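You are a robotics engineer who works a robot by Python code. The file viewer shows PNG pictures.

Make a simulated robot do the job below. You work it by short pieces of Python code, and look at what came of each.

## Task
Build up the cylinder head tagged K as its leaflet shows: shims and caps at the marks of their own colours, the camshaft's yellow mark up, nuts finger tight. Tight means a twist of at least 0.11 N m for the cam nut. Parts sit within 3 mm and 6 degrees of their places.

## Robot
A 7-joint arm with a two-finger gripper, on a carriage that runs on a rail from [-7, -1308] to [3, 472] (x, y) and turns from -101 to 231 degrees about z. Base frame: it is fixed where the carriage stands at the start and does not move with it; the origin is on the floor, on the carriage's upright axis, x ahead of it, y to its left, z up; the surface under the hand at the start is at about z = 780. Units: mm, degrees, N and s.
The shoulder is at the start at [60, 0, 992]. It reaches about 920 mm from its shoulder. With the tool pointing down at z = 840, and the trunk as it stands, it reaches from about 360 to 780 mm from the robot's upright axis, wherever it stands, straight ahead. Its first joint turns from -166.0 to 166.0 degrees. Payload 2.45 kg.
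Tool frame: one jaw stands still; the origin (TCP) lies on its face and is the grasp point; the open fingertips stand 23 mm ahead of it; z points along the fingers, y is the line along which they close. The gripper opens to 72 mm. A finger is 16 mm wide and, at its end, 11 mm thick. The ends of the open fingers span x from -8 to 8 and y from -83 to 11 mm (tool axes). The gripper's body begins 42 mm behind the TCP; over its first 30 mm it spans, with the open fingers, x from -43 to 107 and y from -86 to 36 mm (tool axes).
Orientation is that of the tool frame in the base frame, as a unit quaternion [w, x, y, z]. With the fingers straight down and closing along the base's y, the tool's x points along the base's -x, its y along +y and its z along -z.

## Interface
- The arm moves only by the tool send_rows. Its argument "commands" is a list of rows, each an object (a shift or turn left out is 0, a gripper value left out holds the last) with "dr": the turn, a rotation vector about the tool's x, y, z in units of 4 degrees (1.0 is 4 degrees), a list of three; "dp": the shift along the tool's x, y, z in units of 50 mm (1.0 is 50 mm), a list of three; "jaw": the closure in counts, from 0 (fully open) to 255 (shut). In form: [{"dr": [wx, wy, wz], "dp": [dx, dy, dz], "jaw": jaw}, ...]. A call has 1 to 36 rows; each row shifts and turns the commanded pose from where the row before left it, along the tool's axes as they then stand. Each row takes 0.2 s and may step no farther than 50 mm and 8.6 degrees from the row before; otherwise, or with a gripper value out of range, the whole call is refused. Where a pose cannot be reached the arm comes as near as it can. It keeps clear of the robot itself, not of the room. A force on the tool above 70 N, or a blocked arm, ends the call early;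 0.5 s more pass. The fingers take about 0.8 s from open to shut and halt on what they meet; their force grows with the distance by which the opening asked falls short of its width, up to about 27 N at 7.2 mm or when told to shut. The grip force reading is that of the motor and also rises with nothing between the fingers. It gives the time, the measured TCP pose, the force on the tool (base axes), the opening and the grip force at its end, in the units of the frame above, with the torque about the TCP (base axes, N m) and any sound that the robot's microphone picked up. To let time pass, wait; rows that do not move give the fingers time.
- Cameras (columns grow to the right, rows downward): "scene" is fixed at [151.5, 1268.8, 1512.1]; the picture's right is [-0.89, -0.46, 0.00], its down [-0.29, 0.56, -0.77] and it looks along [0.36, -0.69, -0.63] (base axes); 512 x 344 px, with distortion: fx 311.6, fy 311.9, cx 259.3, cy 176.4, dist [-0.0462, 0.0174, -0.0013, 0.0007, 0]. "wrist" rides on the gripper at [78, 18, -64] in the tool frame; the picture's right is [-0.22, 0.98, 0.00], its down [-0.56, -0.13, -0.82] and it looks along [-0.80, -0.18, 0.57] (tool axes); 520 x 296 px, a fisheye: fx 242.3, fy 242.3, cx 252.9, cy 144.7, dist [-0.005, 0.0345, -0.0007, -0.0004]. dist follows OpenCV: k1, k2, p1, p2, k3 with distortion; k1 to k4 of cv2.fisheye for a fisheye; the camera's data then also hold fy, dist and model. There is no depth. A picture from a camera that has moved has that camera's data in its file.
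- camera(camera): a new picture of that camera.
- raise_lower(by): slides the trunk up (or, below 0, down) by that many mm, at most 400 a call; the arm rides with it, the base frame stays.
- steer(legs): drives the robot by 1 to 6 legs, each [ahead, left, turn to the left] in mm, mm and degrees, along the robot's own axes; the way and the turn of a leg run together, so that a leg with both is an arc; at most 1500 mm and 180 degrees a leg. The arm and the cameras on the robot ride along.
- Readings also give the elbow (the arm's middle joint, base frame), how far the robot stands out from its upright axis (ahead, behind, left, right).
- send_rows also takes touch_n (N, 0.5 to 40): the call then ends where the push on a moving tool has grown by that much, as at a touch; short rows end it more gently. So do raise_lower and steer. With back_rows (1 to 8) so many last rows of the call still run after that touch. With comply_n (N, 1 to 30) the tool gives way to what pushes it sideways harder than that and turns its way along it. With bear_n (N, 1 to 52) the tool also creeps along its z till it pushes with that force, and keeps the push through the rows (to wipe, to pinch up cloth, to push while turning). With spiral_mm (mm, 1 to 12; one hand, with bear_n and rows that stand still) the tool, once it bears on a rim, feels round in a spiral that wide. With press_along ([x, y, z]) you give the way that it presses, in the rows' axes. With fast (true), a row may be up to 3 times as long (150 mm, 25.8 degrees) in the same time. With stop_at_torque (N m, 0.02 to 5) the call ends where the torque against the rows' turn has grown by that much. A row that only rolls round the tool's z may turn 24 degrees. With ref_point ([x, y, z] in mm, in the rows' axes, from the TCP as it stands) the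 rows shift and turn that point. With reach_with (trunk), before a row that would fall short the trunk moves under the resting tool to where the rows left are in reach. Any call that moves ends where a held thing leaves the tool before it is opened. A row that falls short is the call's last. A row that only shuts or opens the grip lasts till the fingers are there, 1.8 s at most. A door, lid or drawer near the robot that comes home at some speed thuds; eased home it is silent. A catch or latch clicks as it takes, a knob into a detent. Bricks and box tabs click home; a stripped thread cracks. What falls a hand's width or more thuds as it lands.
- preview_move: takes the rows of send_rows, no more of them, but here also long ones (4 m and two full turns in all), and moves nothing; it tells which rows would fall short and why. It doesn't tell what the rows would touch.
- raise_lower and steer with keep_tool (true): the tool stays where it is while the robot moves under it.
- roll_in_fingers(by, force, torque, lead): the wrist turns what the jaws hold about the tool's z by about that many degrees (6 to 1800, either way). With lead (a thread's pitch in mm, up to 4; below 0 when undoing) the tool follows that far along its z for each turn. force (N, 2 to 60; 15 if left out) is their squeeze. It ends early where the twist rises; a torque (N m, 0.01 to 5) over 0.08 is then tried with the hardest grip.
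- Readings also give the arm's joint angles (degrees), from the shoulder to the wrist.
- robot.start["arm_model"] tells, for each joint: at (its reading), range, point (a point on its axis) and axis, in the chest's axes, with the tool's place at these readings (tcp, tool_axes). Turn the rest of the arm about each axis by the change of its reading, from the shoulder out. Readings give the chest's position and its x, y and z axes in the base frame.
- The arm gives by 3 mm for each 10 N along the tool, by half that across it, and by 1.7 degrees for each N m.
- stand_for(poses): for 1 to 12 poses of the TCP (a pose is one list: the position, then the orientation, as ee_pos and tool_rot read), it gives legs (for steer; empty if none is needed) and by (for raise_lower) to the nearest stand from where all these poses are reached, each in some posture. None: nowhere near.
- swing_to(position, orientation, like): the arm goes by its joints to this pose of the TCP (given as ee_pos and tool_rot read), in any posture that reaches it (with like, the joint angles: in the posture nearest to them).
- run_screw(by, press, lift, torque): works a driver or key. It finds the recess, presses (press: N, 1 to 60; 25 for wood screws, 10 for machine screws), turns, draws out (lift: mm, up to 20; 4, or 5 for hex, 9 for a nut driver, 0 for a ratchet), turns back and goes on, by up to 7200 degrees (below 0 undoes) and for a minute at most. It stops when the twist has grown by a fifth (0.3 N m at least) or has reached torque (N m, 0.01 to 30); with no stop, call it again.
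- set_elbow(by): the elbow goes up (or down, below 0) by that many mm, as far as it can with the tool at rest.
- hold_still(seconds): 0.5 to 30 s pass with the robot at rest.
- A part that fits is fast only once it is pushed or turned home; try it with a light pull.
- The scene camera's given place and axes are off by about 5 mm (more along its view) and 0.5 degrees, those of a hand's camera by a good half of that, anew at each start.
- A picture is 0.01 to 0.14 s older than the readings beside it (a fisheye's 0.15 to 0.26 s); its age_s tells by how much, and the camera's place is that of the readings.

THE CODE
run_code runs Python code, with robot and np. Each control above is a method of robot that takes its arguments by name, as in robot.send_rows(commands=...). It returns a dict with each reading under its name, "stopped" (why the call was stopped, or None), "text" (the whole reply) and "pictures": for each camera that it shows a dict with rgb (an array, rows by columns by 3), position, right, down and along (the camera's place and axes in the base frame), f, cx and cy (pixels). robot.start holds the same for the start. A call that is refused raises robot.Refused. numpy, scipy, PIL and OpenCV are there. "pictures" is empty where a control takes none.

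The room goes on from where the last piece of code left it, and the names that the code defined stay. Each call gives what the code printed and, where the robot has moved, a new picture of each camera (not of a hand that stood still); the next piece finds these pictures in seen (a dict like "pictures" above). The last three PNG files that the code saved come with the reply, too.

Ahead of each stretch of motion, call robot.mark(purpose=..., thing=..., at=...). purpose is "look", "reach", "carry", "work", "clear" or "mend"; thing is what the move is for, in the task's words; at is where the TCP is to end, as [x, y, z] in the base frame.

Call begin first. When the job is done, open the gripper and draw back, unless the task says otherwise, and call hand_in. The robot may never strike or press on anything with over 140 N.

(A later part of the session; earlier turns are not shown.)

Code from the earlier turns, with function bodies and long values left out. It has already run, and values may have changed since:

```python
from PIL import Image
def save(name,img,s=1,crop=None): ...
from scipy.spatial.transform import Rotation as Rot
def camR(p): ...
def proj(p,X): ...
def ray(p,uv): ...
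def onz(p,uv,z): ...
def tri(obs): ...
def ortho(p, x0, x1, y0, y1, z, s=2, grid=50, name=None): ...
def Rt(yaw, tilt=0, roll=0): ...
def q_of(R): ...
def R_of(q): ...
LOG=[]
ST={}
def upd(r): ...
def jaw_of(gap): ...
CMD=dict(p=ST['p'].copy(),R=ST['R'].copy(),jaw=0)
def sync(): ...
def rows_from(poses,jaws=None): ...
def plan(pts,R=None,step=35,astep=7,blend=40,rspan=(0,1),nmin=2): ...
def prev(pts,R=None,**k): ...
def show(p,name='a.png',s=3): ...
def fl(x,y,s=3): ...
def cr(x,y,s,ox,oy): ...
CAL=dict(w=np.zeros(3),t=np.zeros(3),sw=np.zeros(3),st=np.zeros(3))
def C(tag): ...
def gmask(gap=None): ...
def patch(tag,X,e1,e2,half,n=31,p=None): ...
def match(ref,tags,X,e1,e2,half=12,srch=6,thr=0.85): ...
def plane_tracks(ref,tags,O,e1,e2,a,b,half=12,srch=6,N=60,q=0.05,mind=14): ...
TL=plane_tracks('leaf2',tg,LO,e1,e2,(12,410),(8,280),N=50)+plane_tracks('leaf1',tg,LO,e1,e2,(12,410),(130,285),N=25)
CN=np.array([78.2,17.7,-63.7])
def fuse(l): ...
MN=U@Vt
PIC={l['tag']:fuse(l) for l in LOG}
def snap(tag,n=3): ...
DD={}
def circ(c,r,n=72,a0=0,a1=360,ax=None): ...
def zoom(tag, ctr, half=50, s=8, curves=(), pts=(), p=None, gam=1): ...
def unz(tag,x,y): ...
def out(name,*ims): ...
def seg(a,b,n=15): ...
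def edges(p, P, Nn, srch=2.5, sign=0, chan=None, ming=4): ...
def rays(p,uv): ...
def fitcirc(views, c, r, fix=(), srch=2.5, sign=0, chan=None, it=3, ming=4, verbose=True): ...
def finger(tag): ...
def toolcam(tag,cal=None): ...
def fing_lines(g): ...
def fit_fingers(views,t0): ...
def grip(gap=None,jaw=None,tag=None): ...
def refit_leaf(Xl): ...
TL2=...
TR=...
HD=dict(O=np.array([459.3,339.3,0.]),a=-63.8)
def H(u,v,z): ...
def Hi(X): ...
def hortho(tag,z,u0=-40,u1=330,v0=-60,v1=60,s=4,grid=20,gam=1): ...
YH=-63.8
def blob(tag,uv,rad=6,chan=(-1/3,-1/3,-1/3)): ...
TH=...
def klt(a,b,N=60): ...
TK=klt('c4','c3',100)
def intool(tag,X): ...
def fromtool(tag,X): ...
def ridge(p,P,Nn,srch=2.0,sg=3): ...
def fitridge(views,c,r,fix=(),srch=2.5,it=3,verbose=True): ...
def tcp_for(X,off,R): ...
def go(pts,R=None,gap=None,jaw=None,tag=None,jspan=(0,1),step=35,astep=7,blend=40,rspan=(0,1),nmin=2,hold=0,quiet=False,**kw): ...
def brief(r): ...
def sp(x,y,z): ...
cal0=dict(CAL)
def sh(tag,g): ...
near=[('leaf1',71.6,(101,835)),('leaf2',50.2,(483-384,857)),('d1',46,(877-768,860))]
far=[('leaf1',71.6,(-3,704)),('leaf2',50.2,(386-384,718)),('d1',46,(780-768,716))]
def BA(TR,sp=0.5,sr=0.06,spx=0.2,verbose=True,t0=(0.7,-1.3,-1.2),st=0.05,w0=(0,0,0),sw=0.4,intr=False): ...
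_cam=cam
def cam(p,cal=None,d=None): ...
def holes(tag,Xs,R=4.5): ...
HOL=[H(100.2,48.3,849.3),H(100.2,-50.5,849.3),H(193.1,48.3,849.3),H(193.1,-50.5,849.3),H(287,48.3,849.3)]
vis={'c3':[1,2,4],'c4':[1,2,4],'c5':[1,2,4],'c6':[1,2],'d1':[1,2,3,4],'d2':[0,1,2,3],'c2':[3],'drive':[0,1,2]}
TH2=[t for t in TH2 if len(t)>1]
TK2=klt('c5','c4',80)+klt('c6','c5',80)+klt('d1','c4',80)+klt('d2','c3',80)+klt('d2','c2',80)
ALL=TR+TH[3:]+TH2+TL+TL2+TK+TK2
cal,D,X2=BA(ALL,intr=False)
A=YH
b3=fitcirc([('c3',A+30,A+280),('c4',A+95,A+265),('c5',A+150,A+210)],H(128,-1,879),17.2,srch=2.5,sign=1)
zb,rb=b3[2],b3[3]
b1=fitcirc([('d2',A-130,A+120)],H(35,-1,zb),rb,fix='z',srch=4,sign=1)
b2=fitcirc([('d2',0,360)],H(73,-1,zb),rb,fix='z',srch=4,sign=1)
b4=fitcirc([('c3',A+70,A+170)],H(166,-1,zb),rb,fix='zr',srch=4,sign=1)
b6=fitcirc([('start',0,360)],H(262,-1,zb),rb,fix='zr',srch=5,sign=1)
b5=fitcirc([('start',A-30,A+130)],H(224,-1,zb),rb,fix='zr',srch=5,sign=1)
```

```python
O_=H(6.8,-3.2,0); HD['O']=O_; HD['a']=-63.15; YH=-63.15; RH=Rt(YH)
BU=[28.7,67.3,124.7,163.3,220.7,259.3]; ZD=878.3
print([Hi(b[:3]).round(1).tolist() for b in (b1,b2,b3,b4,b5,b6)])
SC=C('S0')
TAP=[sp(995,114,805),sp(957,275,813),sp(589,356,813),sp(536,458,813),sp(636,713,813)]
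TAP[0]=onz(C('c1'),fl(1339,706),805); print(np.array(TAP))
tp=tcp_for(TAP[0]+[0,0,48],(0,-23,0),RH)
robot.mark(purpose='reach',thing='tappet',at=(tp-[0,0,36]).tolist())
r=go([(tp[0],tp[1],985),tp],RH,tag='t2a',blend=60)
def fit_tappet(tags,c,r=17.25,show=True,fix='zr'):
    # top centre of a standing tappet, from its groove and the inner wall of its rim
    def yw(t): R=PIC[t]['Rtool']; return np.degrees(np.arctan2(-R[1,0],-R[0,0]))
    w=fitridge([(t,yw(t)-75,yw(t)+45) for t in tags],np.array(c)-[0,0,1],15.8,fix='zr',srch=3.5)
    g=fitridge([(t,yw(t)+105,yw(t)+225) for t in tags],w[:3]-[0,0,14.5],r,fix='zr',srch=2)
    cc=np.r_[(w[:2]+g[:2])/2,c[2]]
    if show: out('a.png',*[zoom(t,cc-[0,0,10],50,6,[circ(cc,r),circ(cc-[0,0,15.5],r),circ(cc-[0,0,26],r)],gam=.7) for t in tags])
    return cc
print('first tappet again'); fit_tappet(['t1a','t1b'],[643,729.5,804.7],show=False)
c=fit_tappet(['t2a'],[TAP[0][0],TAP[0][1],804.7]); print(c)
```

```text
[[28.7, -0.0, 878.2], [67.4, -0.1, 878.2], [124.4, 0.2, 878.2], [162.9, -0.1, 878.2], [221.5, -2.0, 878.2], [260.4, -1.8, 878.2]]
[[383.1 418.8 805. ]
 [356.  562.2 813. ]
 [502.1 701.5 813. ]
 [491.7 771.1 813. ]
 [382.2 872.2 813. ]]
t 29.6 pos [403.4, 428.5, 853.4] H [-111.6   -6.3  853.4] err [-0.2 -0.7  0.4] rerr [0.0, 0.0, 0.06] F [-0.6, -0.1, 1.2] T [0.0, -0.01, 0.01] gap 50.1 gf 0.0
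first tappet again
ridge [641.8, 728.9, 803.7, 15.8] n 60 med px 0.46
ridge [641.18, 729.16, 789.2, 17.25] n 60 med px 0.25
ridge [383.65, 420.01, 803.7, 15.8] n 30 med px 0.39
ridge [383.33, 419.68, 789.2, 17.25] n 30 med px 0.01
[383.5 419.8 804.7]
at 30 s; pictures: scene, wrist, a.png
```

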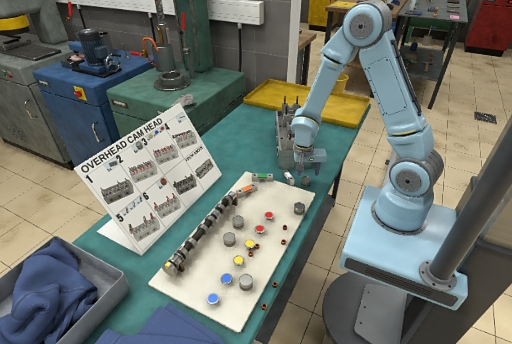

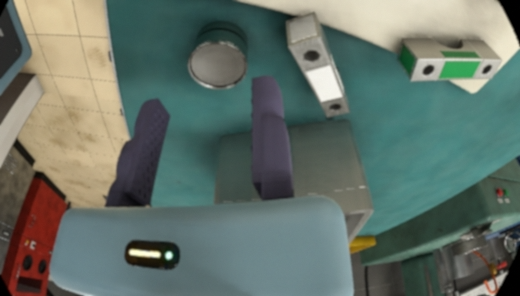

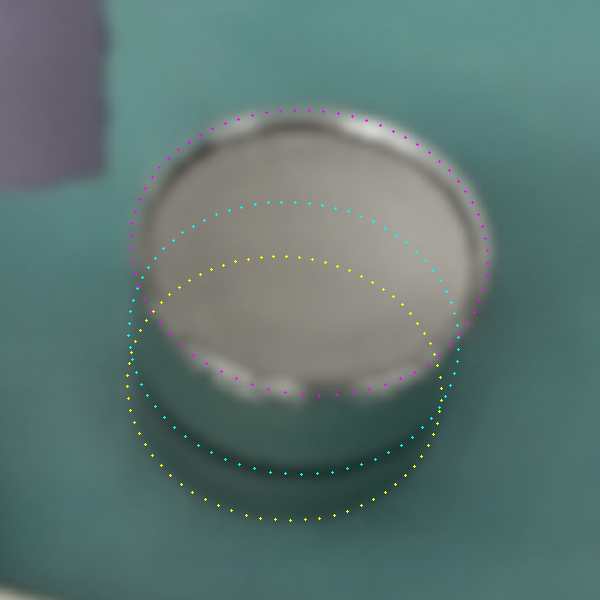

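```python
def held_tappet(tag,ztop):
    zt=intool(tag,[*PIC[tag]['tcp'][:2],ztop])[2]
    R=PIC[tag]['Rtool']; yw=np.degrees(np.arctan2(-R[1,0],-R[0,0]))
    c=fromtool(tag,[0,-17.3,zt])
    g=fitridge([(tag,yw+105,yw+225)],c-[0,0,15.5],17.25,fix='zr',srch=3.5,verbose=False)
    w=fitridge([(tag,yw-75,yw+40)],g[:3]+[0,0,14.5],15.8,fix='zr',srch=2,verbose=False)
    a,b=intool(tag,g[:3]),intool(tag,w[:3]); print('held: groove',a.round(2).tolist(),'wall',b.round(2).tolist())
    return np.r_[0.7*a[:2]+0.3*b[:2],zt+26]
print(held_tappet('t1c',804.7), Hi(fromtool('c6',held_tappet('t1c',804.7))))
def pick_tappet(c,R,tag):
    tp=tcp_for(c+[0,0,12],(0,-18.7,0),R)
    robot.mark(purpose='reach',thing='tappet',at=tp.tolist())
    go([tp+[0,0,14]+R[:,1]*1.5,tp],R,step=14,blend=8)
    grip(gap=27,tag=tag)
    return held_tappet(tag,c[2])
off=pick_tappet(c,RH,'t2c'); print(off)
def carry_tappet(i,off,tag,via=None):
    tp=tcp_for(H(BU[i],0,ZD+33),off,RH); p=CMD['p']
    robot.mark(purpose='carry',thing='tappet',at=(tp-[0,0,46]).tolist())
    go([(p[0],p[1],1000) if via is None else via,(tp[0],tp[1],1000),tp],RH,tag=tag,blend=35 if via is None else 45,step=42)
assert 30<ST['r']['finger_gap']<37
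carry_tappet(5,off,'e1')
show(PIC['e1'])
```

```text
held: groove [2.21, -17.91, 27.32] wall [1.77, -17.93, 12.81]
held: groove [2.21, -17.91, 27.32] wall [1.77, -17.93, 12.81]
[  2.1 -17.9  37.8] [124.9   0.1 865.3]
t 30.8 pos [399.5, 428.2, 816.7] H [-113.1   -9.9  816.7] err [-0.7 -0.1  0. ] rerr [0.06, 0.1, 0.22] F [0.2, 0.6, 0.4] T [-0.01, -0.01, -0.03] gap 50.1 gf 0.1
t 32.3 pos [399.5, 428.2, 816.5] H [-113.1   -9.9  816.5] err [-0.7 -0.1 -0.2] rerr [0.06, 0.1, 0.22] F [-0.5, 0.4, 0.2] T [-0.01, -0.02, 0.02] gap 34.2 gf 26.6
   > mean force: [0.01, 0.02, 0.06]
held: groove [-1.07, -18.25, 27.37] wall [-1.75, -18.58, 12.86]
[ -1.3 -18.3  37.9]
t 36.2 pos [592.3, 108.5, 949.0] H [259.2  17.7 949. ] err [-0.  -1.4 -0.2] rerr [0.06, 0.1, 0.22] F [0.9, 0.3, -0.5] T [0.01, -0.03, 0.02] gap 34.2 gf 26.4
at 36 s; pictures: scene, wrist, a.png
```

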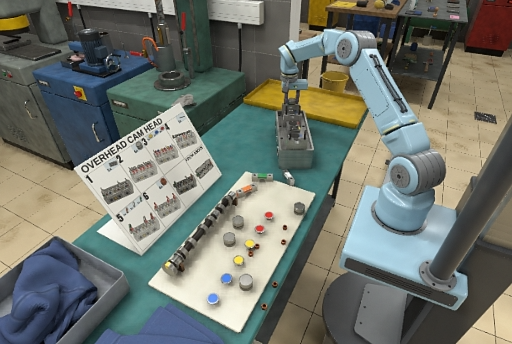

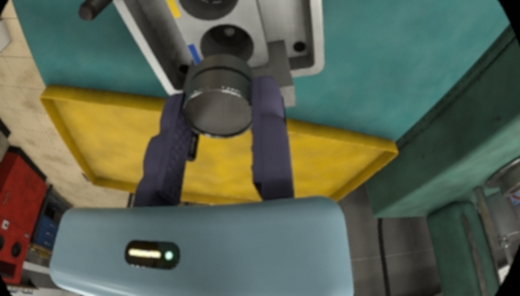

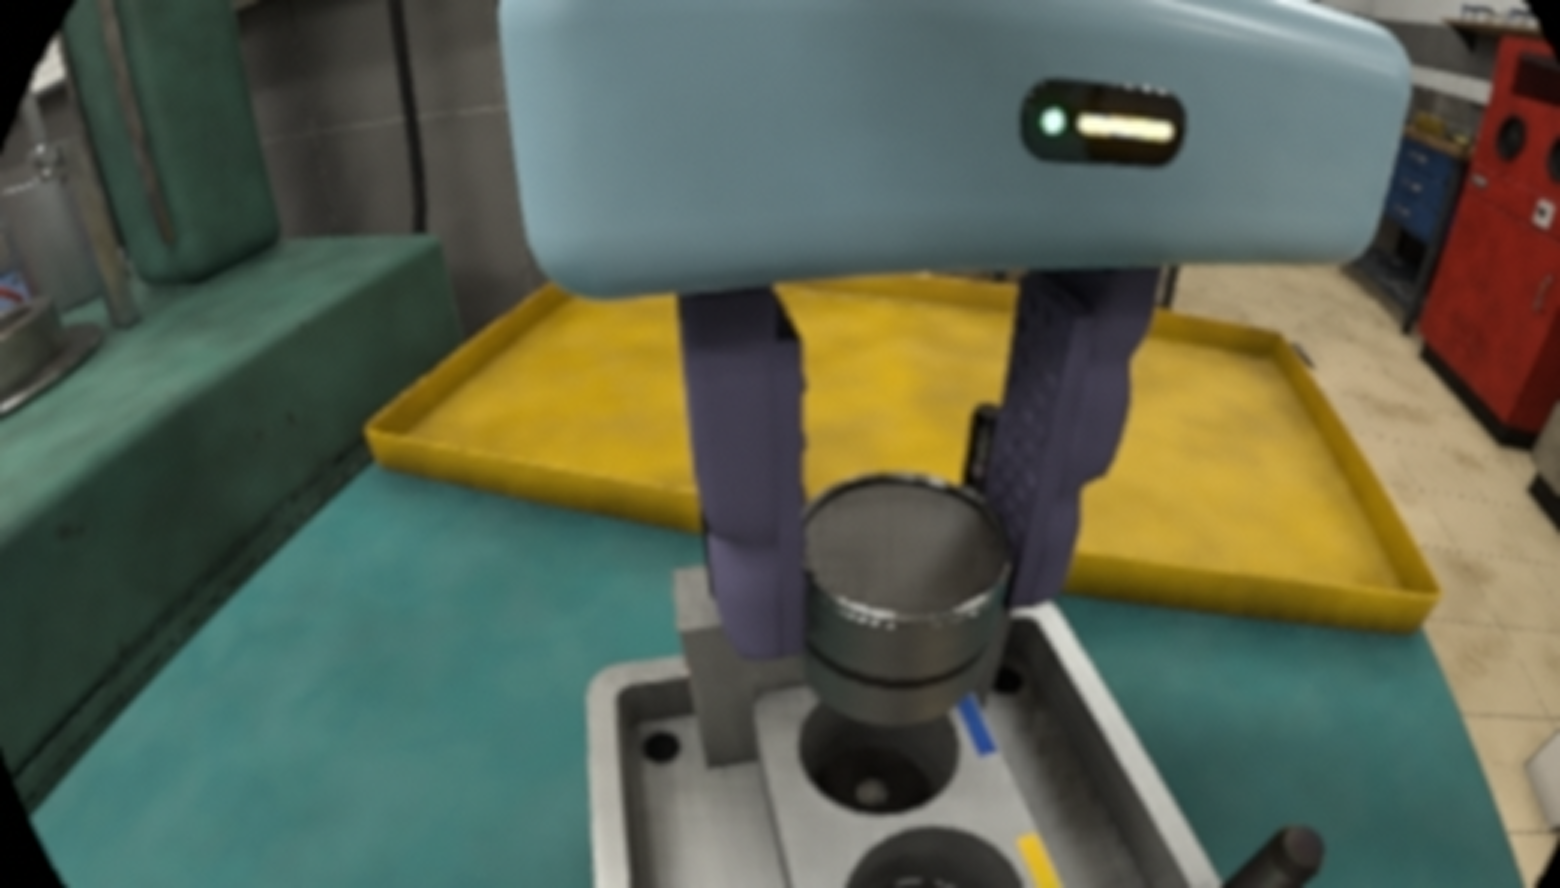

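```python
def bore_delta(tag,i,off,arc=(100,260)):
    b=fitcirc([(tag,YH+arc[0],YH+arc[1])],H(BU[i],0,ZD),17.2,fix='zr',srch=3.5,sign=1,verbose=True)
    h=fromtool(tag,off); d=b[:3]-h; d[2]=0
    print('bore in view',Hi(b[:3]),'held',Hi(h),'delta',d)
    return b,d
b,d=bore_delta('e1',5,off)
out('a.png',zoom('e1',b[:3],45,6,[circ(b[:3],17.2),circ(fromtool('e1',off),17.2)],gam=.7))
def insert_tappet(i,off,d,tag=None):
    mp=tcp_for(H(BU[i],0,ZD),off,RH); tp=0.75*(CMD['p']+d)+0.25*mp; tp[2]=mp[2]
    robot.mark(purpose='carry',thing='tappet',at=[tp[0],tp[1],903.5])
    go([tp+[0,0,24],tp+[0,0,5]],RH,step=12,blend=5)
    r=go([[tp[0],tp[1],904.3]],RH,step=4,touch_n=6,tag=tag)
    return ST['p'][2]<906.5
ok=insert_tappet(5,off,d,'e2'); print(ok)
```

```text
circle [575.71, 100.61, 878.3, 17.2] n 32 med px 0.15
bore in view [258.8  -0.7 878.3] held [260.3  -0.6 911.3] delta [-0.8  1.3  0. ]
t 37.2 pos [591.8, 110.7, 920.3] H [257.   18.2 920.3] err [ 0.1 -0.2 -0.9] rerr [0.1, -0.06, 0.06] F [1.2, 0.0, -0.3] T [0.02, 0.0, 0.01] gap 34.2 gf 26.9
t 38.9 pos [591.6, 110.3, 914.7] H [257.3  17.9 914.7] err [-0.1 -0.6 -0. ] rerr [-0.16, -0.04, 0.12] F [0.6, -2.2, 0.4] T [-0.05, -0.03, 0.02] gap 34.2 gf 26.6
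   > stopped in row 6: the force on the tool changed by as much as was asked; the commanded pose now lies on the row's line, as far along as the tool got
False
at 39 s; pictures: scene, wrist, a.png
```

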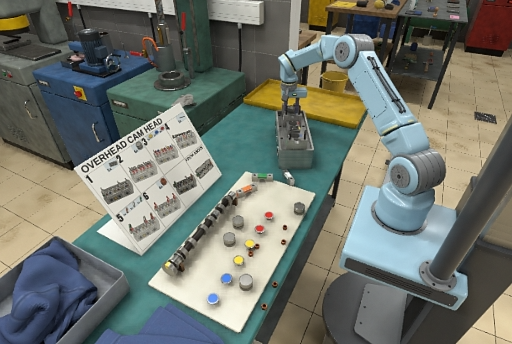

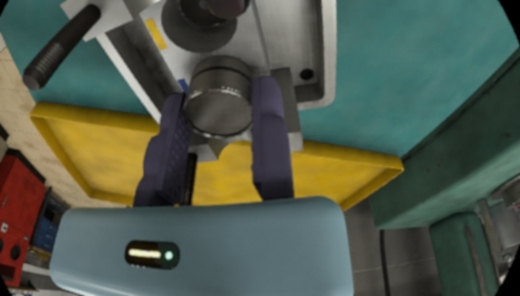

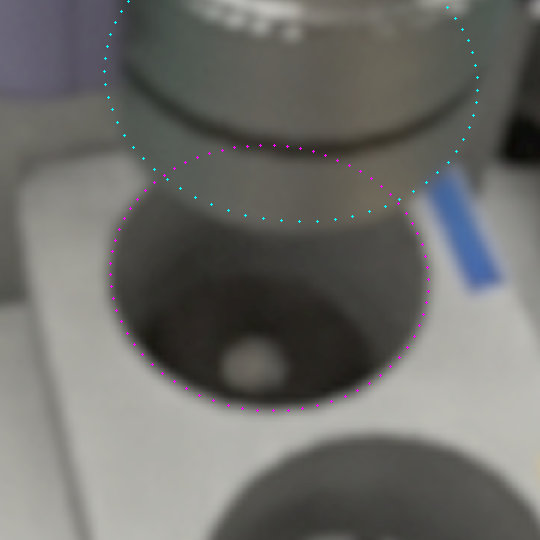

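```python
print(held_tappet('e1',fromtool('e1',off)[2]+26), held_tappet('e2',fromtool('e2',off)[2]+26))
ims=[]
for t,o in [('c5',[2.1,-17.9,37.8]),('t2c',off),('e2',off)]:
    h=fromtool(t,o); cs=[circ(h,17.2),circ(h+[0,0,26],17.2),circ(h+[0,0,10.5],17.2)]
    if t=='e2': cs.append(circ(b[:3],17.2))
    ims.append(zoom(t,(218,90),(43,55),6,cs,gam=.7))
out('a.png',*ims)
```

```text
held: groove [-1.13, -18.15, 27.36] wall [-2.09, -18.58, 12.86]
held: groove [-1.1, -18.1, 27.36] wall [-2.08, -18.55, 12.86]
[ -1.4 -18.3  37.9] [ -1.4 -18.2  37.9]
at 39 s; pictures: a.png
```

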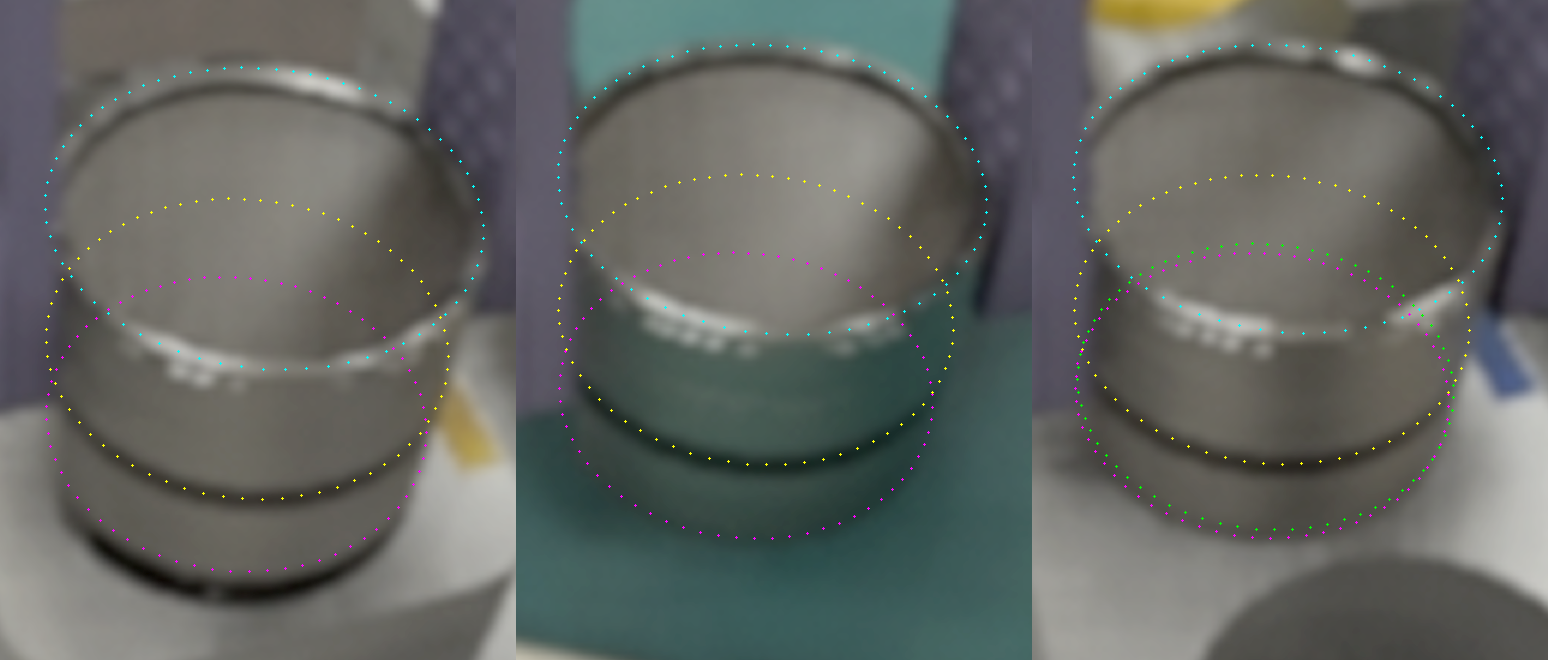

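```python
eu=-RH[:,0]; ev=RH[:,1]; ez=np.array([0,0,1.])
p=CMD['p']+eu*1.1
r=go([p,[p[0],p[1],904.3]],RH,step=3,touch_n=8,tag='e3',blend=1)
```

```text
t 40.4 pos [591.8, 110.0, 914.4] H [257.7  17.9 914.4] err [-0.3 -0.3  0.1] rerr [-0.14, 0.22, 0.22] F [0.4, -1.5, 1.7] T [-0.02, 0.04, 0.02] gap 34.2 gf 26.3
   > stopped in row 5: the force on the tool changed by as much as was asked; the commanded pose now lies on the row's line, as far along as the tool got
at 40 s; pictures: scene, wrist
```

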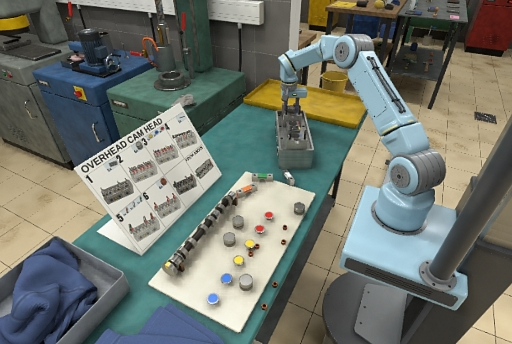

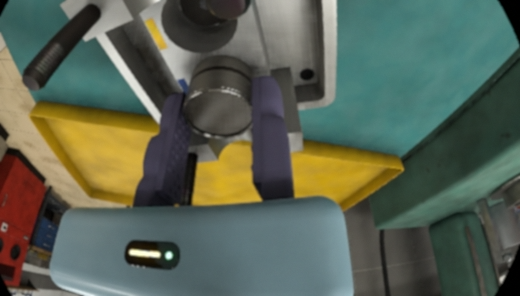

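```python
CH=dict(yellow=(.5,.5,-1),red=(1,-.5,-.5),blue=(-.5,-.5,1))
for t in ['e1','e2','e3']:
    b5=fitcirc([(t,YH-70,YH+70)],H(BU[4],0,ZD),17.2,fix='zr',srch=3.5,sign=1,verbose=False)
    o=holes(t,[H(282,50,846.5)]); 
    print(t,'tcp',Hi(PIC[t]['tcp']),'b5',Hi(b5[:3]),'hole',[Hi(onz(C(t),v,846.5)) for v in o.values()])
Image.fromarray(np.vstack([hortho(k,ZD,u0=190,u1=310,s=7,v0=-40,v1=40,grid=10,gam=.7) for k in ['e1','e3']])).save('a.png')
```

```text
e1 tcp [259.   17.8 949.2] b5 [220.4  -0.7 878.3] hole []
e2 tcp [257.5  17.9 914.8] b5 [220.5  -0.  878.3] hole []
e3 tcp [257.8  17.9 914.5] b5 [220.7   0.  878.3] hole []
at 40 s; pictures: a.png
```

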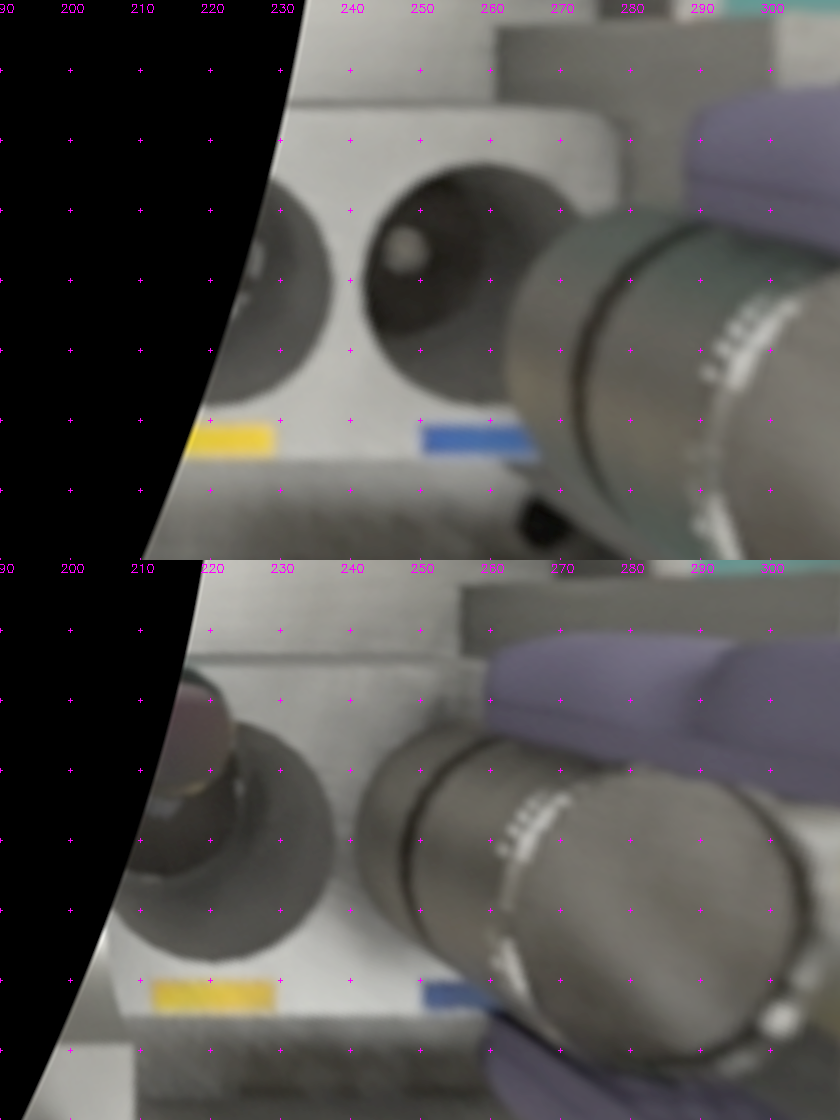

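```python
p=CMD['p']+eu*1.3
r=go([p+[0,0,0.3]],RH,nmin=1)
r=go([[p[0],p[1],904.3]],RH,step=3,touch_n=8,tag='e4',blend=1)
```

```text
t 40.9 pos [593.4, 109.5, 914.1] H [258.8  19.1 914.1] err [ 0.8  0.4 -0.5] rerr [0.06, 0.1, 0.22] F [-1.2, 0.7, 0.6] T [0.01, 0.04, 0.0] gap 34.2 gf 26.6
t 42.4 pos [593.0, 108.7, 904.2] H [259.4  18.4 904.2] err [ 0.4 -0.4 -0.1] rerr [-0.04, 0.16, 0.22] F [-1.0, 0.4, -0.6] T [0.01, 0.01, 0.02] gap 34.2 gf 26.3
at 42 s; pictures: scene, wrist
```

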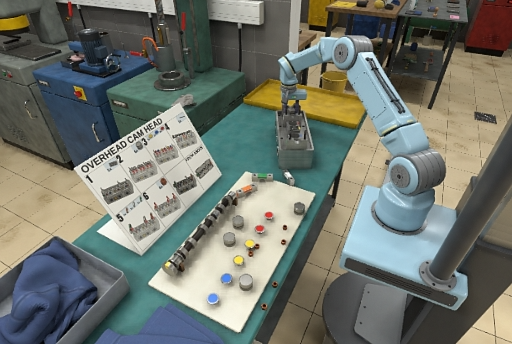

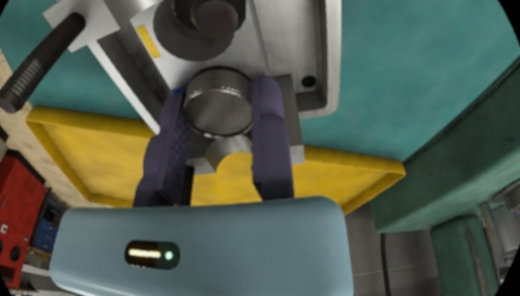

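```python
def held_tappet(tag,ztop):
    zt=intool(tag,[*PIC[tag]['tcp'][:2],ztop])[2]
    R=PIC[tag]['Rtool']; yw=np.degrees(np.arctan2(-R[1,0],-R[0,0]))
    c=fromtool(tag,[0,-17.8,zt])
    g=fitridge([(tag,yw+105,yw+225)],c-[0,0,15.5],17.25,fix='zr',srch=3.5,verbose=False)
    w=fitridge([(tag,yw-75,yw+40)],g[:3]+[0,0,14.5],15.8,fix='zr',srch=2,verbose=False)
    a,b=intool(tag,g[:3]),intool(tag,w[:3]); print('held: groove',a.round(2).tolist(),'wall',b.round(2).tolist())
    return np.r_[a[0]+0.6,a[1]-0.1,zt+26]
def release_and_next(c,tagv,tagn,R=None,thing='tappet'):
    R=RH if R is None else R
    robot.mark(purpose='clear',thing=thing,at=(CMD['p']+[0,0,45]).tolist())
    grip(gap=48)
    p=CMD['p']+ev*2
    go([p+[0,0,4],[p[0],p[1],960]],RH,tag=tagv,step=25,blend=3)
    if c is None: return
    tp=tcp_for(c+[0,0,48],(0,-22,0),R)
    robot.mark(purpose='reach',thing='tappet',at=(tp-[0,0,36]).tolist())
    go([(p[0],p[1],990),(tp[0],tp[1],990),tp],R,tag=tagn,blend=60,step=45)
def test_reach(ps,R):
    print(robot.stand_for(poses=[[float(x) for x in p]+[float(v) for v in q_of(R)] for p in ps])['text'])
test_reach([tcp_for(TAP[1]+[0,0,12],(0,-18.7,0),RH),tcp_for(TAP[1]+[0,0,150],(0,-18.7,0),RH)],RH)
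tp=tcp_for(TAP[1]+[0,0,12],(0,-18.7,0),RH)
prev([CMD['p']+[0,0,90],(tp[0],tp[1],990),tp],RH,step=45)
release_and_next(TAP[1],'e5','t3a')
c=fit_tappet(['t3a'],[TAP[1][0],TAP[1][1],812.7]); print(c)
show(PIC['e5'],'b.png')
```

```text
legs: []
by: 0.0
every row is in reach
t 43.0 pos [592.9, 108.6, 904.2] H [259.4  18.3 904.2] err [ 0.3 -0.5 -0.1] rerr [-0.04, 0.16, 0.22] F [0.2, 0.9, 0.1] T [-0.02, 0.02, -0.01] gap 48.3 gf 0.1
   > mean force: [0.28, 0.09, -0.17]
t 44.2 pos [594.9, 108.1, 960.2] H [260.8  19.8 960.2] err [ 0.5 -1.9  0.2] rerr [-0.04, 0.16, 0.22] F [-0.5, 0.3, 0.9] T [0.01, -0.01, 0.0] gap 48.3 gf 0.1
t 48.2 pos [374.8, 569.6, 860.3] H [-250.4   31.9  860.3] err [-0.9 -2.5 -0.7] rerr [0.0, 0.0, -0.03] F [0.5, -0.1, -0.3] T [0.02, 0.0, 0.02] gap 48.3 gf 0.2
ridge [354.05, 564.1, 811.7, 15.8] n 30 med px 0.44
ridge [353.63, 564.3, 797.2, 17.25] n 30 med px 0.08
[353.8 564.2 812.7]
at 48 s; pictures: scene, wrist, a.png, b.png
```

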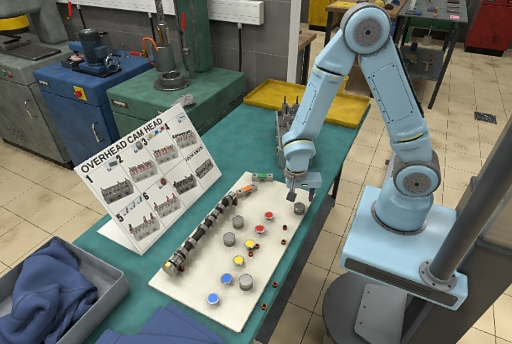

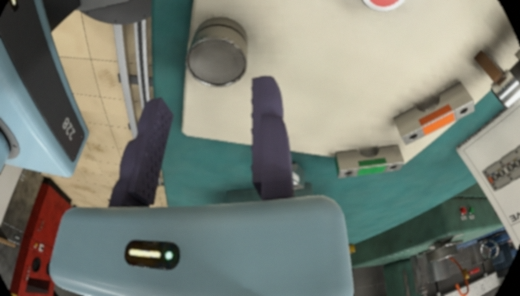

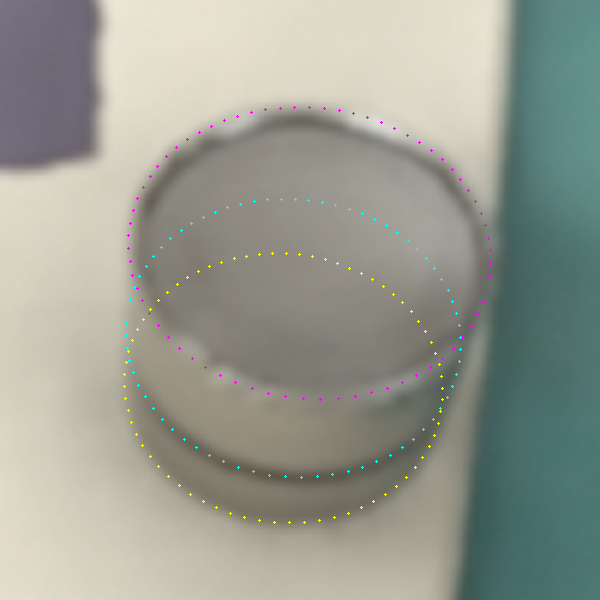

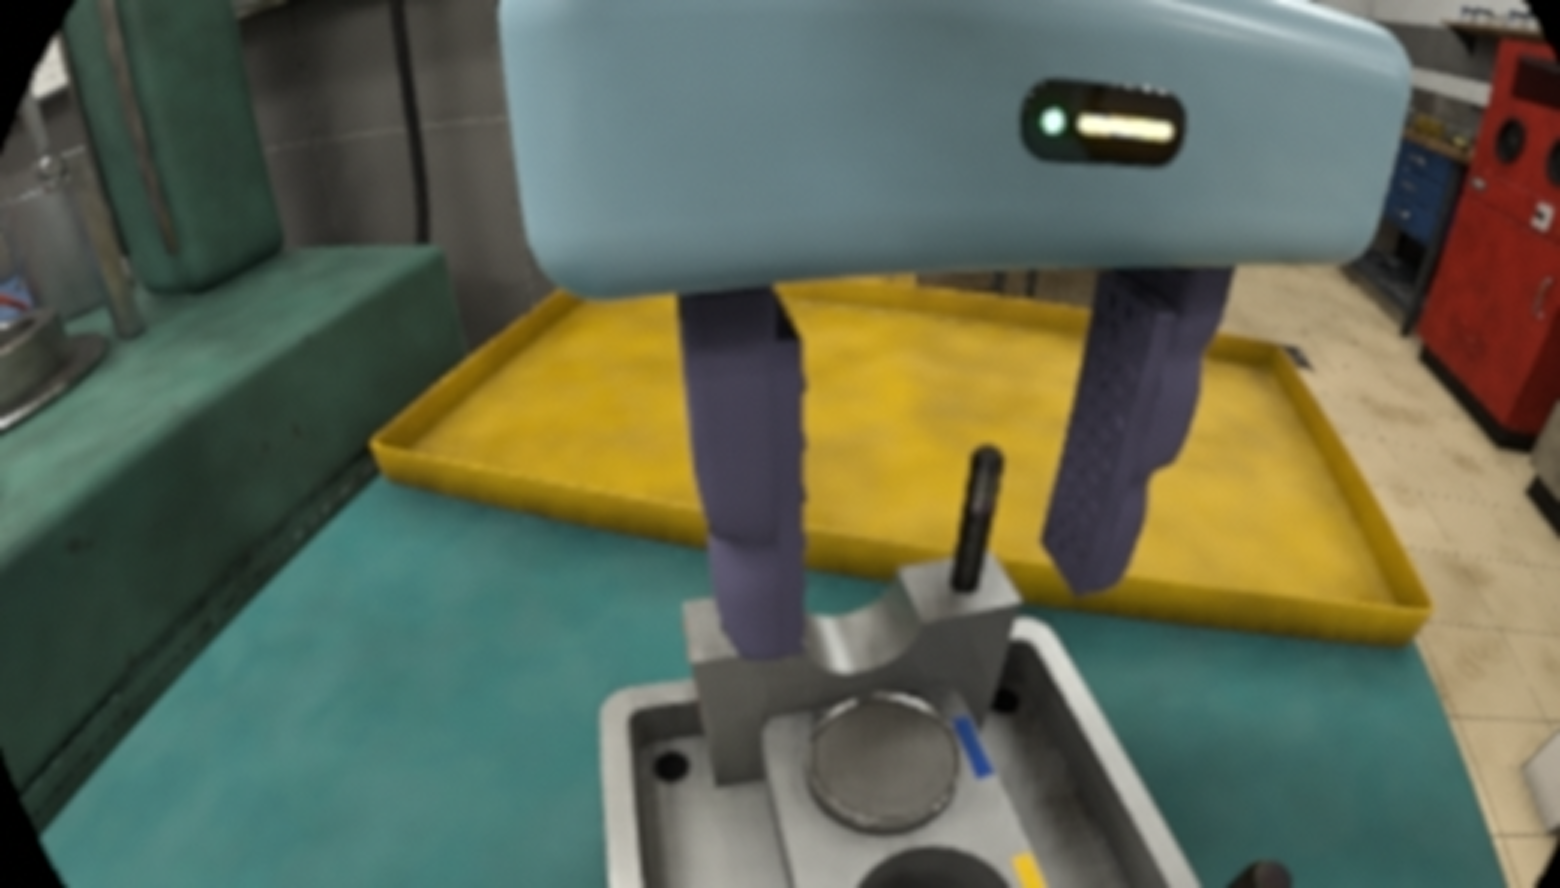

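```python
X,e=tri([(C('e1'),fl(1301,849)),(C('d1'),fl(917,327)),(C('c4'),fl(922,325))]); print(Hi(X),e)
X,e=tri([(C('e5'),fl(965,584)),(C('d1'),fl(816,309)),(C('c4'),fl(821,307))]); print(Hi(X),e)
_go=go
def go(*a,bias=0.35,**k):
    r=_go(*a,**k)
    if not r['stopped'] and np.linalg.norm(r['force'])<25: CMD['p']=CMD['p']+bias*(ST['p']-CMD['p'])
    return r
CMD['p']=CMD['p']+[0,-1.2,-0.2]
off=pick_tappet(c,RH,'t3c'); print(off)
assert 30<ST['r']['finger_gap']<37
def carry_tappet(i,off,tag):
    tp=tcp_for(H(BU[i],0,ZD+33),off,RH); p=CMD['p']
    robot.mark(purpose='carry',thing='tappet',at=(tp-[0,0,46]).tolist())
    d=tp-p; d[2]=0; L=np.linalg.norm(d); d/=L
    # height must be gained before the head's near end
    free=max(0,-Hi(p)[0]-110)
    via=np.array([p[0],p[1],1000])+d*min(free*0.7,L*0.5)
    go([p+[0,0,50],via,(tp[0],tp[1],1000),tp],RH,tag=tag,blend=35,step=45)
carry_tappet(4,off,'f1')
b,d=bore_delta('f1',4,off,(120,240))
out('a.png',zoom('f1',b[:3],55,7,[circ(b[:3],17.2),circ(fromtool('f1',off),17.2)],gam=.7))
```

```text
[192.1 -27.  940.3] [array([ 1.8, -1.2]), array([-0.6,  0.2]), array([-0.2,  0.5])]
[290.2 -28.  902.6] [array([-0.1,  0.1]), array([-0.2,  0. ]), array([ 0.3, -0.1])]
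t 49.4 pos [369.5, 573.4, 824.0] H [-256.2   28.9  824. ] err [-1.   0.8 -0.7] rerr [0.0, 0.0, 0.06] F [-0.5, 0.0, 0.0] T [-0.02, -0.04, 0.01] gap 48.3 gf 0.0
t 50.5 pos [369.3, 573.4, 824.0] H [-256.3   28.7  824. ] err [-0.9  0.5 -0.5] rerr [0.0, 0.0, 0.06] F [-0.3, 0.2, 0.4] T [0.01, 0.0, -0.02] gap 33.8 gf 26.5
   > mean force: [-0.31, 0.02, -0.1]
held: groove [-0.35, -18.48, 27.03] wall [-1.78, -19.57, 12.53]
[  0.3 -18.6  37.5]
t 54.2 pos [575.6, 142.3, 948.3] H [221.5  18.1 948.3] err [-0.2 -0.7 -0.5] rerr [0.1, -0.06, 0.06] F [-0.5, -0.9, -1.0] T [0.02, -0.03, -0.03] gap 33.8 gf 26.6
circle [557.86, 133.01, 878.3, 17.2] n 24 med px 0.58
bore in view [221.8  -2.  878.3] held [221.4  -0.3 911. ] delta [-1.3 -1.1  0. ]
at 54 s; pictures: scene, wrist, a.png
```

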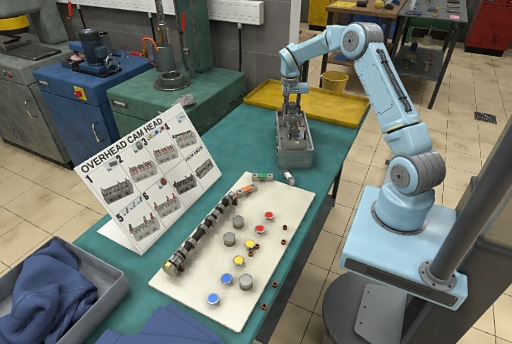

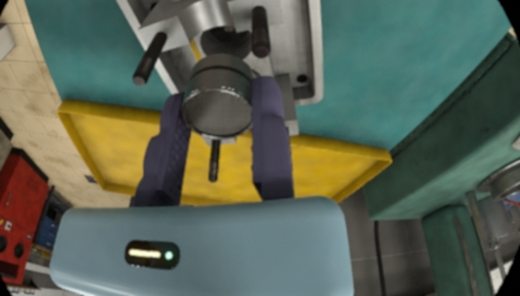

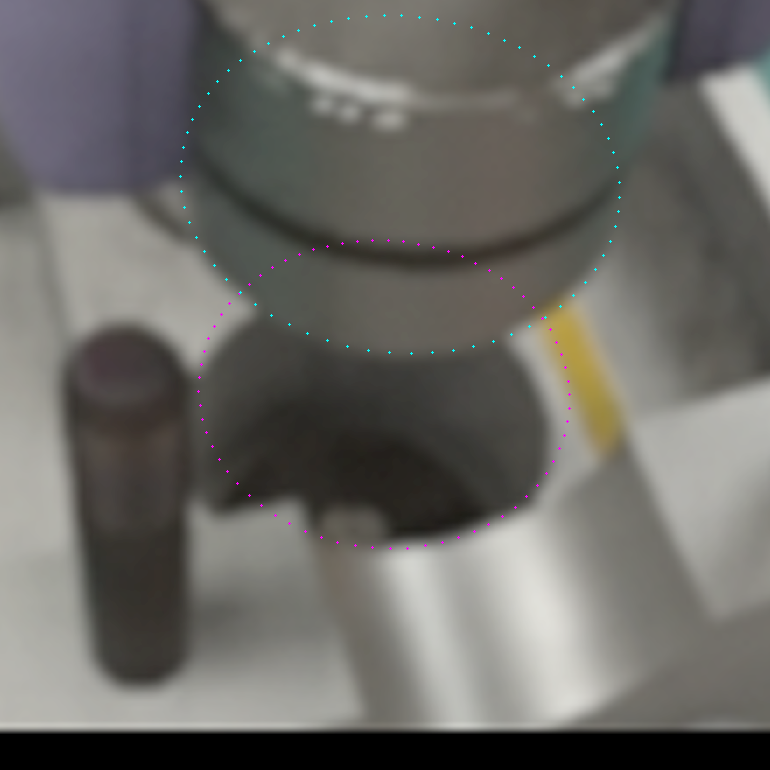

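```python
def blobs(tag,Xs,R=4.5):
    o={}
    for i,X in enumerate(Xs):
        p=C(tag); uv=proj(p,X); rad=R*1.55*p['f']/np.linalg.norm(X-p['position'])
        if not(rad<uv[0]<519-rad and rad*.7<uv[1]<295-rad): continue
        try: b=blob(tag,uv,rad); g=PIC[tag]['rgb'][int(round(b[1])),int(round(b[0]))].mean()
        except Exception: continue
        if np.hypot(*(np.array(b)-uv))<0.8*rad and g<32: o[i]=b
    return o
print(Hi(tri([(C('e1'),fl(661,747)),(C('e5'),fl(671,767)),(C('c3'),fl(648,527)),(C('d1'),fl(630,459))])[0]))
ZF=846.3
HOL=[H(96,50,ZF),H(96,-50,ZF),H(192,50,ZF),H(192,-50,ZF),H(288,50,ZF)]
vis={'c3':[1,2,4],'c4':[1,2,4],'c5':[1,2],'c6':[1,2],'d1':[1,2,3,4],'d2':[0,1,2,3],'c2':[3],'e1':[4],'e2':[4],'e3':[4],'e4':[4],'e5':[4],'f1':[4]}
for k,v in vis.items():
    o=blobs(k,HOL); print(k,{i:Hi(onz(C(k),b,ZF))[:2].round(1).tolist() for i,b in o.items() if i in v})
b=fitcirc([('f1',YH+220,YH+275)],H(BU[4],0,ZD),17.2,fix='zr',srch=2,sign=1); print(Hi(b[:3]))
Image.fromarray(np.vstack([hortho(k,ZD,u0=190,u1=310,s=7,v0=-40,v1=40,grid=10,gam=.7) for k in ['e5','f1']])).save('a.png')
```

```text
[288.4  48.5 847.4]
c3 {1: [96.6, -49.7], 2: [192.8, 49.1], 4: [290.4, 48.9]}
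c4 {1: [96.6, -49.9], 2: [193.2, 49.1]}
c5 {1: [96.8, -49.8], 2: [193.3, 49.3]}
c6 {1: [96.8, -50.1], 2: [193.1, 49.3]}
d1 {1: [96.8, -49.9], 2: [193.5, 49.2], 3: [193.5, -50.8]}
d2 {0: [97.3, 49.6], 1: [97.0, -50.1], 2: [193.1, 49.3], 3: [193.3, -50.9]}
c2 {3: [193.1, -50.7]}
e1 {4: [288.6, 48.9]}
e2 {4: [289.3, 48.7]}
e3 {4: [289.1, 48.7]}
e4 {4: [288.9, 49.2]}
e5 {4: [290.3, 49.6]}
f1 {4: [285.3, 48.9]}
circle [559.22, 137.89, 878.3, 17.2] n 11 med px 0.19
[218.1   1.5 878.3]
at 54 s; pictures: a.png
```

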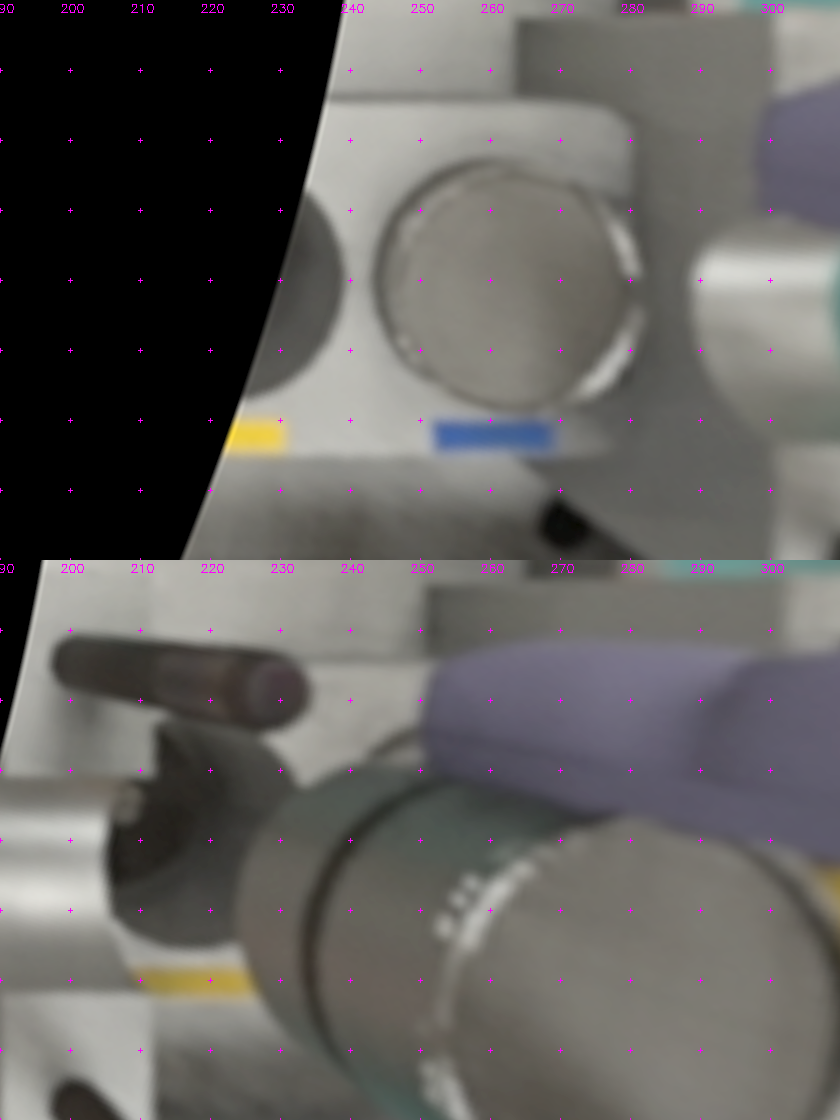

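```python
for l in LOG[-9:]:
    p=l['pic']; Rc=camR(p)@MN.T
    print(l['tag'],'cmd',Hi(l['cmd']),'ee',Hi(l['p']),'cam',Hi(p['position']-l['R']@CN),'rot cam',np.degrees(Rot.from_matrix(Rc@RH.T).as_rotvec()).round(2).tolist(),'ee',np.degrees(Rot.from_matrix(l['R']@RH.T).as_rotvec()).round(2).tolist())
pn=robot.camera(camera='wrist')['pictures']['wrist']; print(np.abs(pn['rgb'].astype(int)-PIC['f1']['rgb']).mean(), pn['position'],LOG[-1]['pic']['position'])
TH3=[{} for h in HOL]
for k,v in vis.items():
    for i,b in blobs(k,HOL).items():
        if i in v: TH3[i][k]=b
TH3=[t for t in TH3 if len(t)>1]
TK3=klt('f1','e1',120)+klt('f1','e5',120)+klt('e5','e1',120)+klt('f1','d1',120)+klt('e2','e1',80)+klt('e4','e2',80)
print(len(TK3))
cal_,D_,X_=BA(TH3+TK+TK2+TK3,sp=0.8,sr=0.07,w0=CAL['w'],sw=0.05)
print(np.array([Hi(x) for x in X_[:len(TH3)]]))
```

```text
t2c cmd [-112.9   -9.3  816.7] ee [-113.1   -9.9  816.5] cam [-112.3   -8.6  816.8] rot cam [0.01, 0.04, 0.07] ee [0.06, 0.1, 0.22]
e1 cmd [258.   18.3 949.2] ee [259.2  17.7 949. ] cam [258.3  18.2 949.8] rot cam [0.03, 0.0, 0.11] ee [0.06, 0.1, 0.22]
e2 cmd [256.9  18.3 914.7] ee [257.3  17.9 914.7] cam [258.3  17.7 915. ] rot cam [-0.11, -0.06, 0.09] ee [-0.16, -0.04, 0.12]
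e3 cmd [257.5  18.3 914.3] ee [257.7  17.9 914.4] cam [258.6  17.8 914.7] rot cam [-0.04, 0.08, 0.11] ee [-0.14, 0.22, 0.22]
e4 cmd [258.8  18.3 904.3] ee [259.4  18.4 904.2] cam [260.6  17.  904.1] rot cam [-0.09, 0.04, 0.12] ee [-0.04, 0.16, 0.22]
e5 cmd [258.8  20.3 960. ] ee [260.8  19.8 960.2] cam [260.8  20.7 959.1] rot cam [0.09, 0.01, 0.06] ee [-0.04, 0.16, 0.22]
t3a cmd [-252.2   33.8  861. ] ee [-250.4   31.9  860.3] cam [-251.6   32.4  860.8] rot cam [0.04, 0.04, 0.14] ee [0.0, 0.0, -0.03]
t3c cmd [-255.4   29.3  824.5] ee [-256.3   28.7  824. ] cam [-255.6   28.3  825.1] rot cam [-0.08, 0.01, 0.05] ee [0.0, 0.0, 0.06]
f1 cmd [221.   18.6 948.8] ee [221.5  18.1 948.3] cam [222.3  18.9 949.7] rot cam [0.08, -0.06, 0.02] ee [0.1, -0.06, 0.06]
1.0839830214830215 [ 557.   219.6 1013.5] [ 557.   219.6 1013.5]
81
w [-0.11, -0.04, 0.1] +- [0.05, 0.05, 0.05]
t [0.7, -1.3, -1.2] +- [0.05, 0.05, 0.05]
sw [-0.0, 0.0, -0.0] +- [0.5, 0.5, 0.5]
st [0.0, -0.0, -0.0] +- [6.0, 6.0, 6.0]
k [-0.0, -0.0, -0.0, -0.0] +- [0.0, 0.0, 0.0, 0.0]
c2 13 med 0.05 n>1: 0 [-0.41, -0.22, 0.86, -0.02, -0.01, -0.07]
c3 37 med 0.12 n>1: 1 [1.17, -0.36, -0.31, 0.0, -0.03, 0.02]
c4 69 med 0.08 n>1: 1 [-0.23, -0.13, -0.64, 0.03, 0.04, 0.0]
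c5 43 med 0.07 n>1: 0 [-0.2, 0.22, 0.23, -0.02, 0.01, 0.01]
c6 20 med 0.08 n>1: 0 [-0.19, -0.03, -0.24, -0.0, -0.03, -0.02]
d1 33 med 0.10 n>1: 0 [-0.35, 1.46, -0.47, 0.08, 0.05, -0.0]
d2 28 med 0.07 n>1: 0 [0.46, 0.09, -0.36, -0.03, -0.02, 0.08]
e1 47 med 0.08 n>1: 0 [0.18, -0.22, -0.08, 0.02, -0.01, -0.01]
e2 42 med 0.08 n>1: 0 [-0.08, -0.07, -0.02, 0.03, 0.05, 0.06]
e3 1 med 0.01 n>1: 0 [0.13, 0.12, -0.02, 0.0, -0.0, 0.0]
e4 27 med 0.07 n>1: 0 [-0.26, 0.11, 0.28, -0.01, -0.04, -0.03]
e5 32 med 0.08 n>1: 0 [-1.06, 0.47, -0.87, 0.02, -0.03, -0.01]
f1 12 med 0.09 n>1: 0 [0.84, -1.43, 1.64, -0.12, 0.01, -0.02]
cost 166.09651358509691 32.597490697421385
[[ 96.1 -49.2 847.5]
 [191.9  49.1 847.5]
 [192.9 -50.6 846.6]
 [288.1  48.8 847.4]]
at 54 s; pictures: none, as the robot has not moved
```

```python
def fuse(l):
    p=dict(l['pic']); Rc=camR(p); U,_,Vt=np.linalg.svd(Rc); Rc=U@Vt@MN.T
    R=Rot.from_matrix([Rc,l['R']]).mean([0.6,0.4]).as_matrix()
    tcp=0.55*l['p']+0.45*(p['position']-R@CN)
    p['position']=tcp+R@CN; p['right'],p['down'],p['along']=(R@MN).T; p['tcp']=tcp; p['Rtool']=R
    return p
for l in LOG: PIC[l['tag']]=fuse(l)
DD={}
cal_,D_,X_=BA(TH3+TK+TK2+TK3,sp=0.6,sr=0.06,w0=CAL['w'],sw=0.03); DD.update(D_)
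print(np.array([Hi(x) for x in X_[:len(TH3)]]))
Image.fromarray(np.vstack([hortho(k,903,u0=160,u1=310,s=8,v0=-45,v1=45,grid=10,gam=.7) for k in ['f1','e5']])).save('a.png')
Image.fromarray(np.vstack([hortho(k,ZD,u0=90,u1=200,s=8,v0=-35,v1=35,grid=10,gam=.7) for k in ['c3','d1']])).save('b.png')
Image.fromarray(np.vstack([hortho(k,866,u0=90,u1=330,s=5,v0=-75,v1=75,grid=10,gam=.7) for k in ['d2','e5']])).save('c.png')
```

```text
w [-0.11, -0.04, 0.11] +- [0.03, 0.03, 0.03]
t [0.7, -1.3, -1.2] +- [0.05, 0.05, 0.05]
sw [-0.0, 0.0, -0.0] +- [0.5, 0.5, 0.5]
st [0.0, -0.0, -0.0] +- [6.0, 6.0, 6.0]
k [-0.0, -0.0, -0.0, -0.0] +- [0.0, 0.0, 0.0, 0.0]
c2 13 med 0.06 n>1: 0 [-0.36, -0.18, 0.72, -0.03, -0.01, -0.07]
c3 37 med 0.13 n>1: 1 [0.85, -0.08, -0.11, 0.0, -0.03, 0.03]
c4 69 med 0.08 n>1: 1 [0.27, -0.23, -0.5, 0.02, 0.02, 0.0]
c5 43 med 0.07 n>1: 0 [-0.17, -0.02, 0.37, -0.01, 0.02, 0.02]
c6 20 med 0.07 n>1: 0 [-0.06, 0.14, -0.29, 0.0, -0.02, -0.02]
d1 33 med 0.10 n>1: 0 [-0.32, 1.24, -0.59, 0.08, 0.04, 0.01]
d2 28 med 0.06 n>1: 0 [0.35, -0.04, -0.2, -0.02, -0.01, 0.07]
e1 47 med 0.08 n>1: 0 [0.17, -0.49, -0.14, 0.01, -0.01, -0.01]
e2 42 med 0.08 n>1: 0 [-0.13, 0.05, -0.13, 0.02, 0.04, 0.05]
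e3 1 med 0.02 n>1: 0 [0.06, 0.22, -0.12, 0.01, -0.0, 0.0]
e4 27 med 0.08 n>1: 0 [-0.04, 0.39, 0.14, 0.0, -0.04, -0.03]
e5 32 med 0.08 n>1: 0 [-1.13, 0.23, -0.48, 0.02, -0.01, -0.01]
f1 12 med 0.09 n>1: 0 [0.5, -1.21, 1.34, -0.12, 0.0, -0.02]
cost 168.9030731094623 40.786126729237964
[[ 96.4 -49.7 846.8]
 [193.3  49.2 846.1]
 [194.  -51.2 845.6]
 [288.7  48.8 846.8]]
at 54 s; pictures: a.png, b.png, c.png
```

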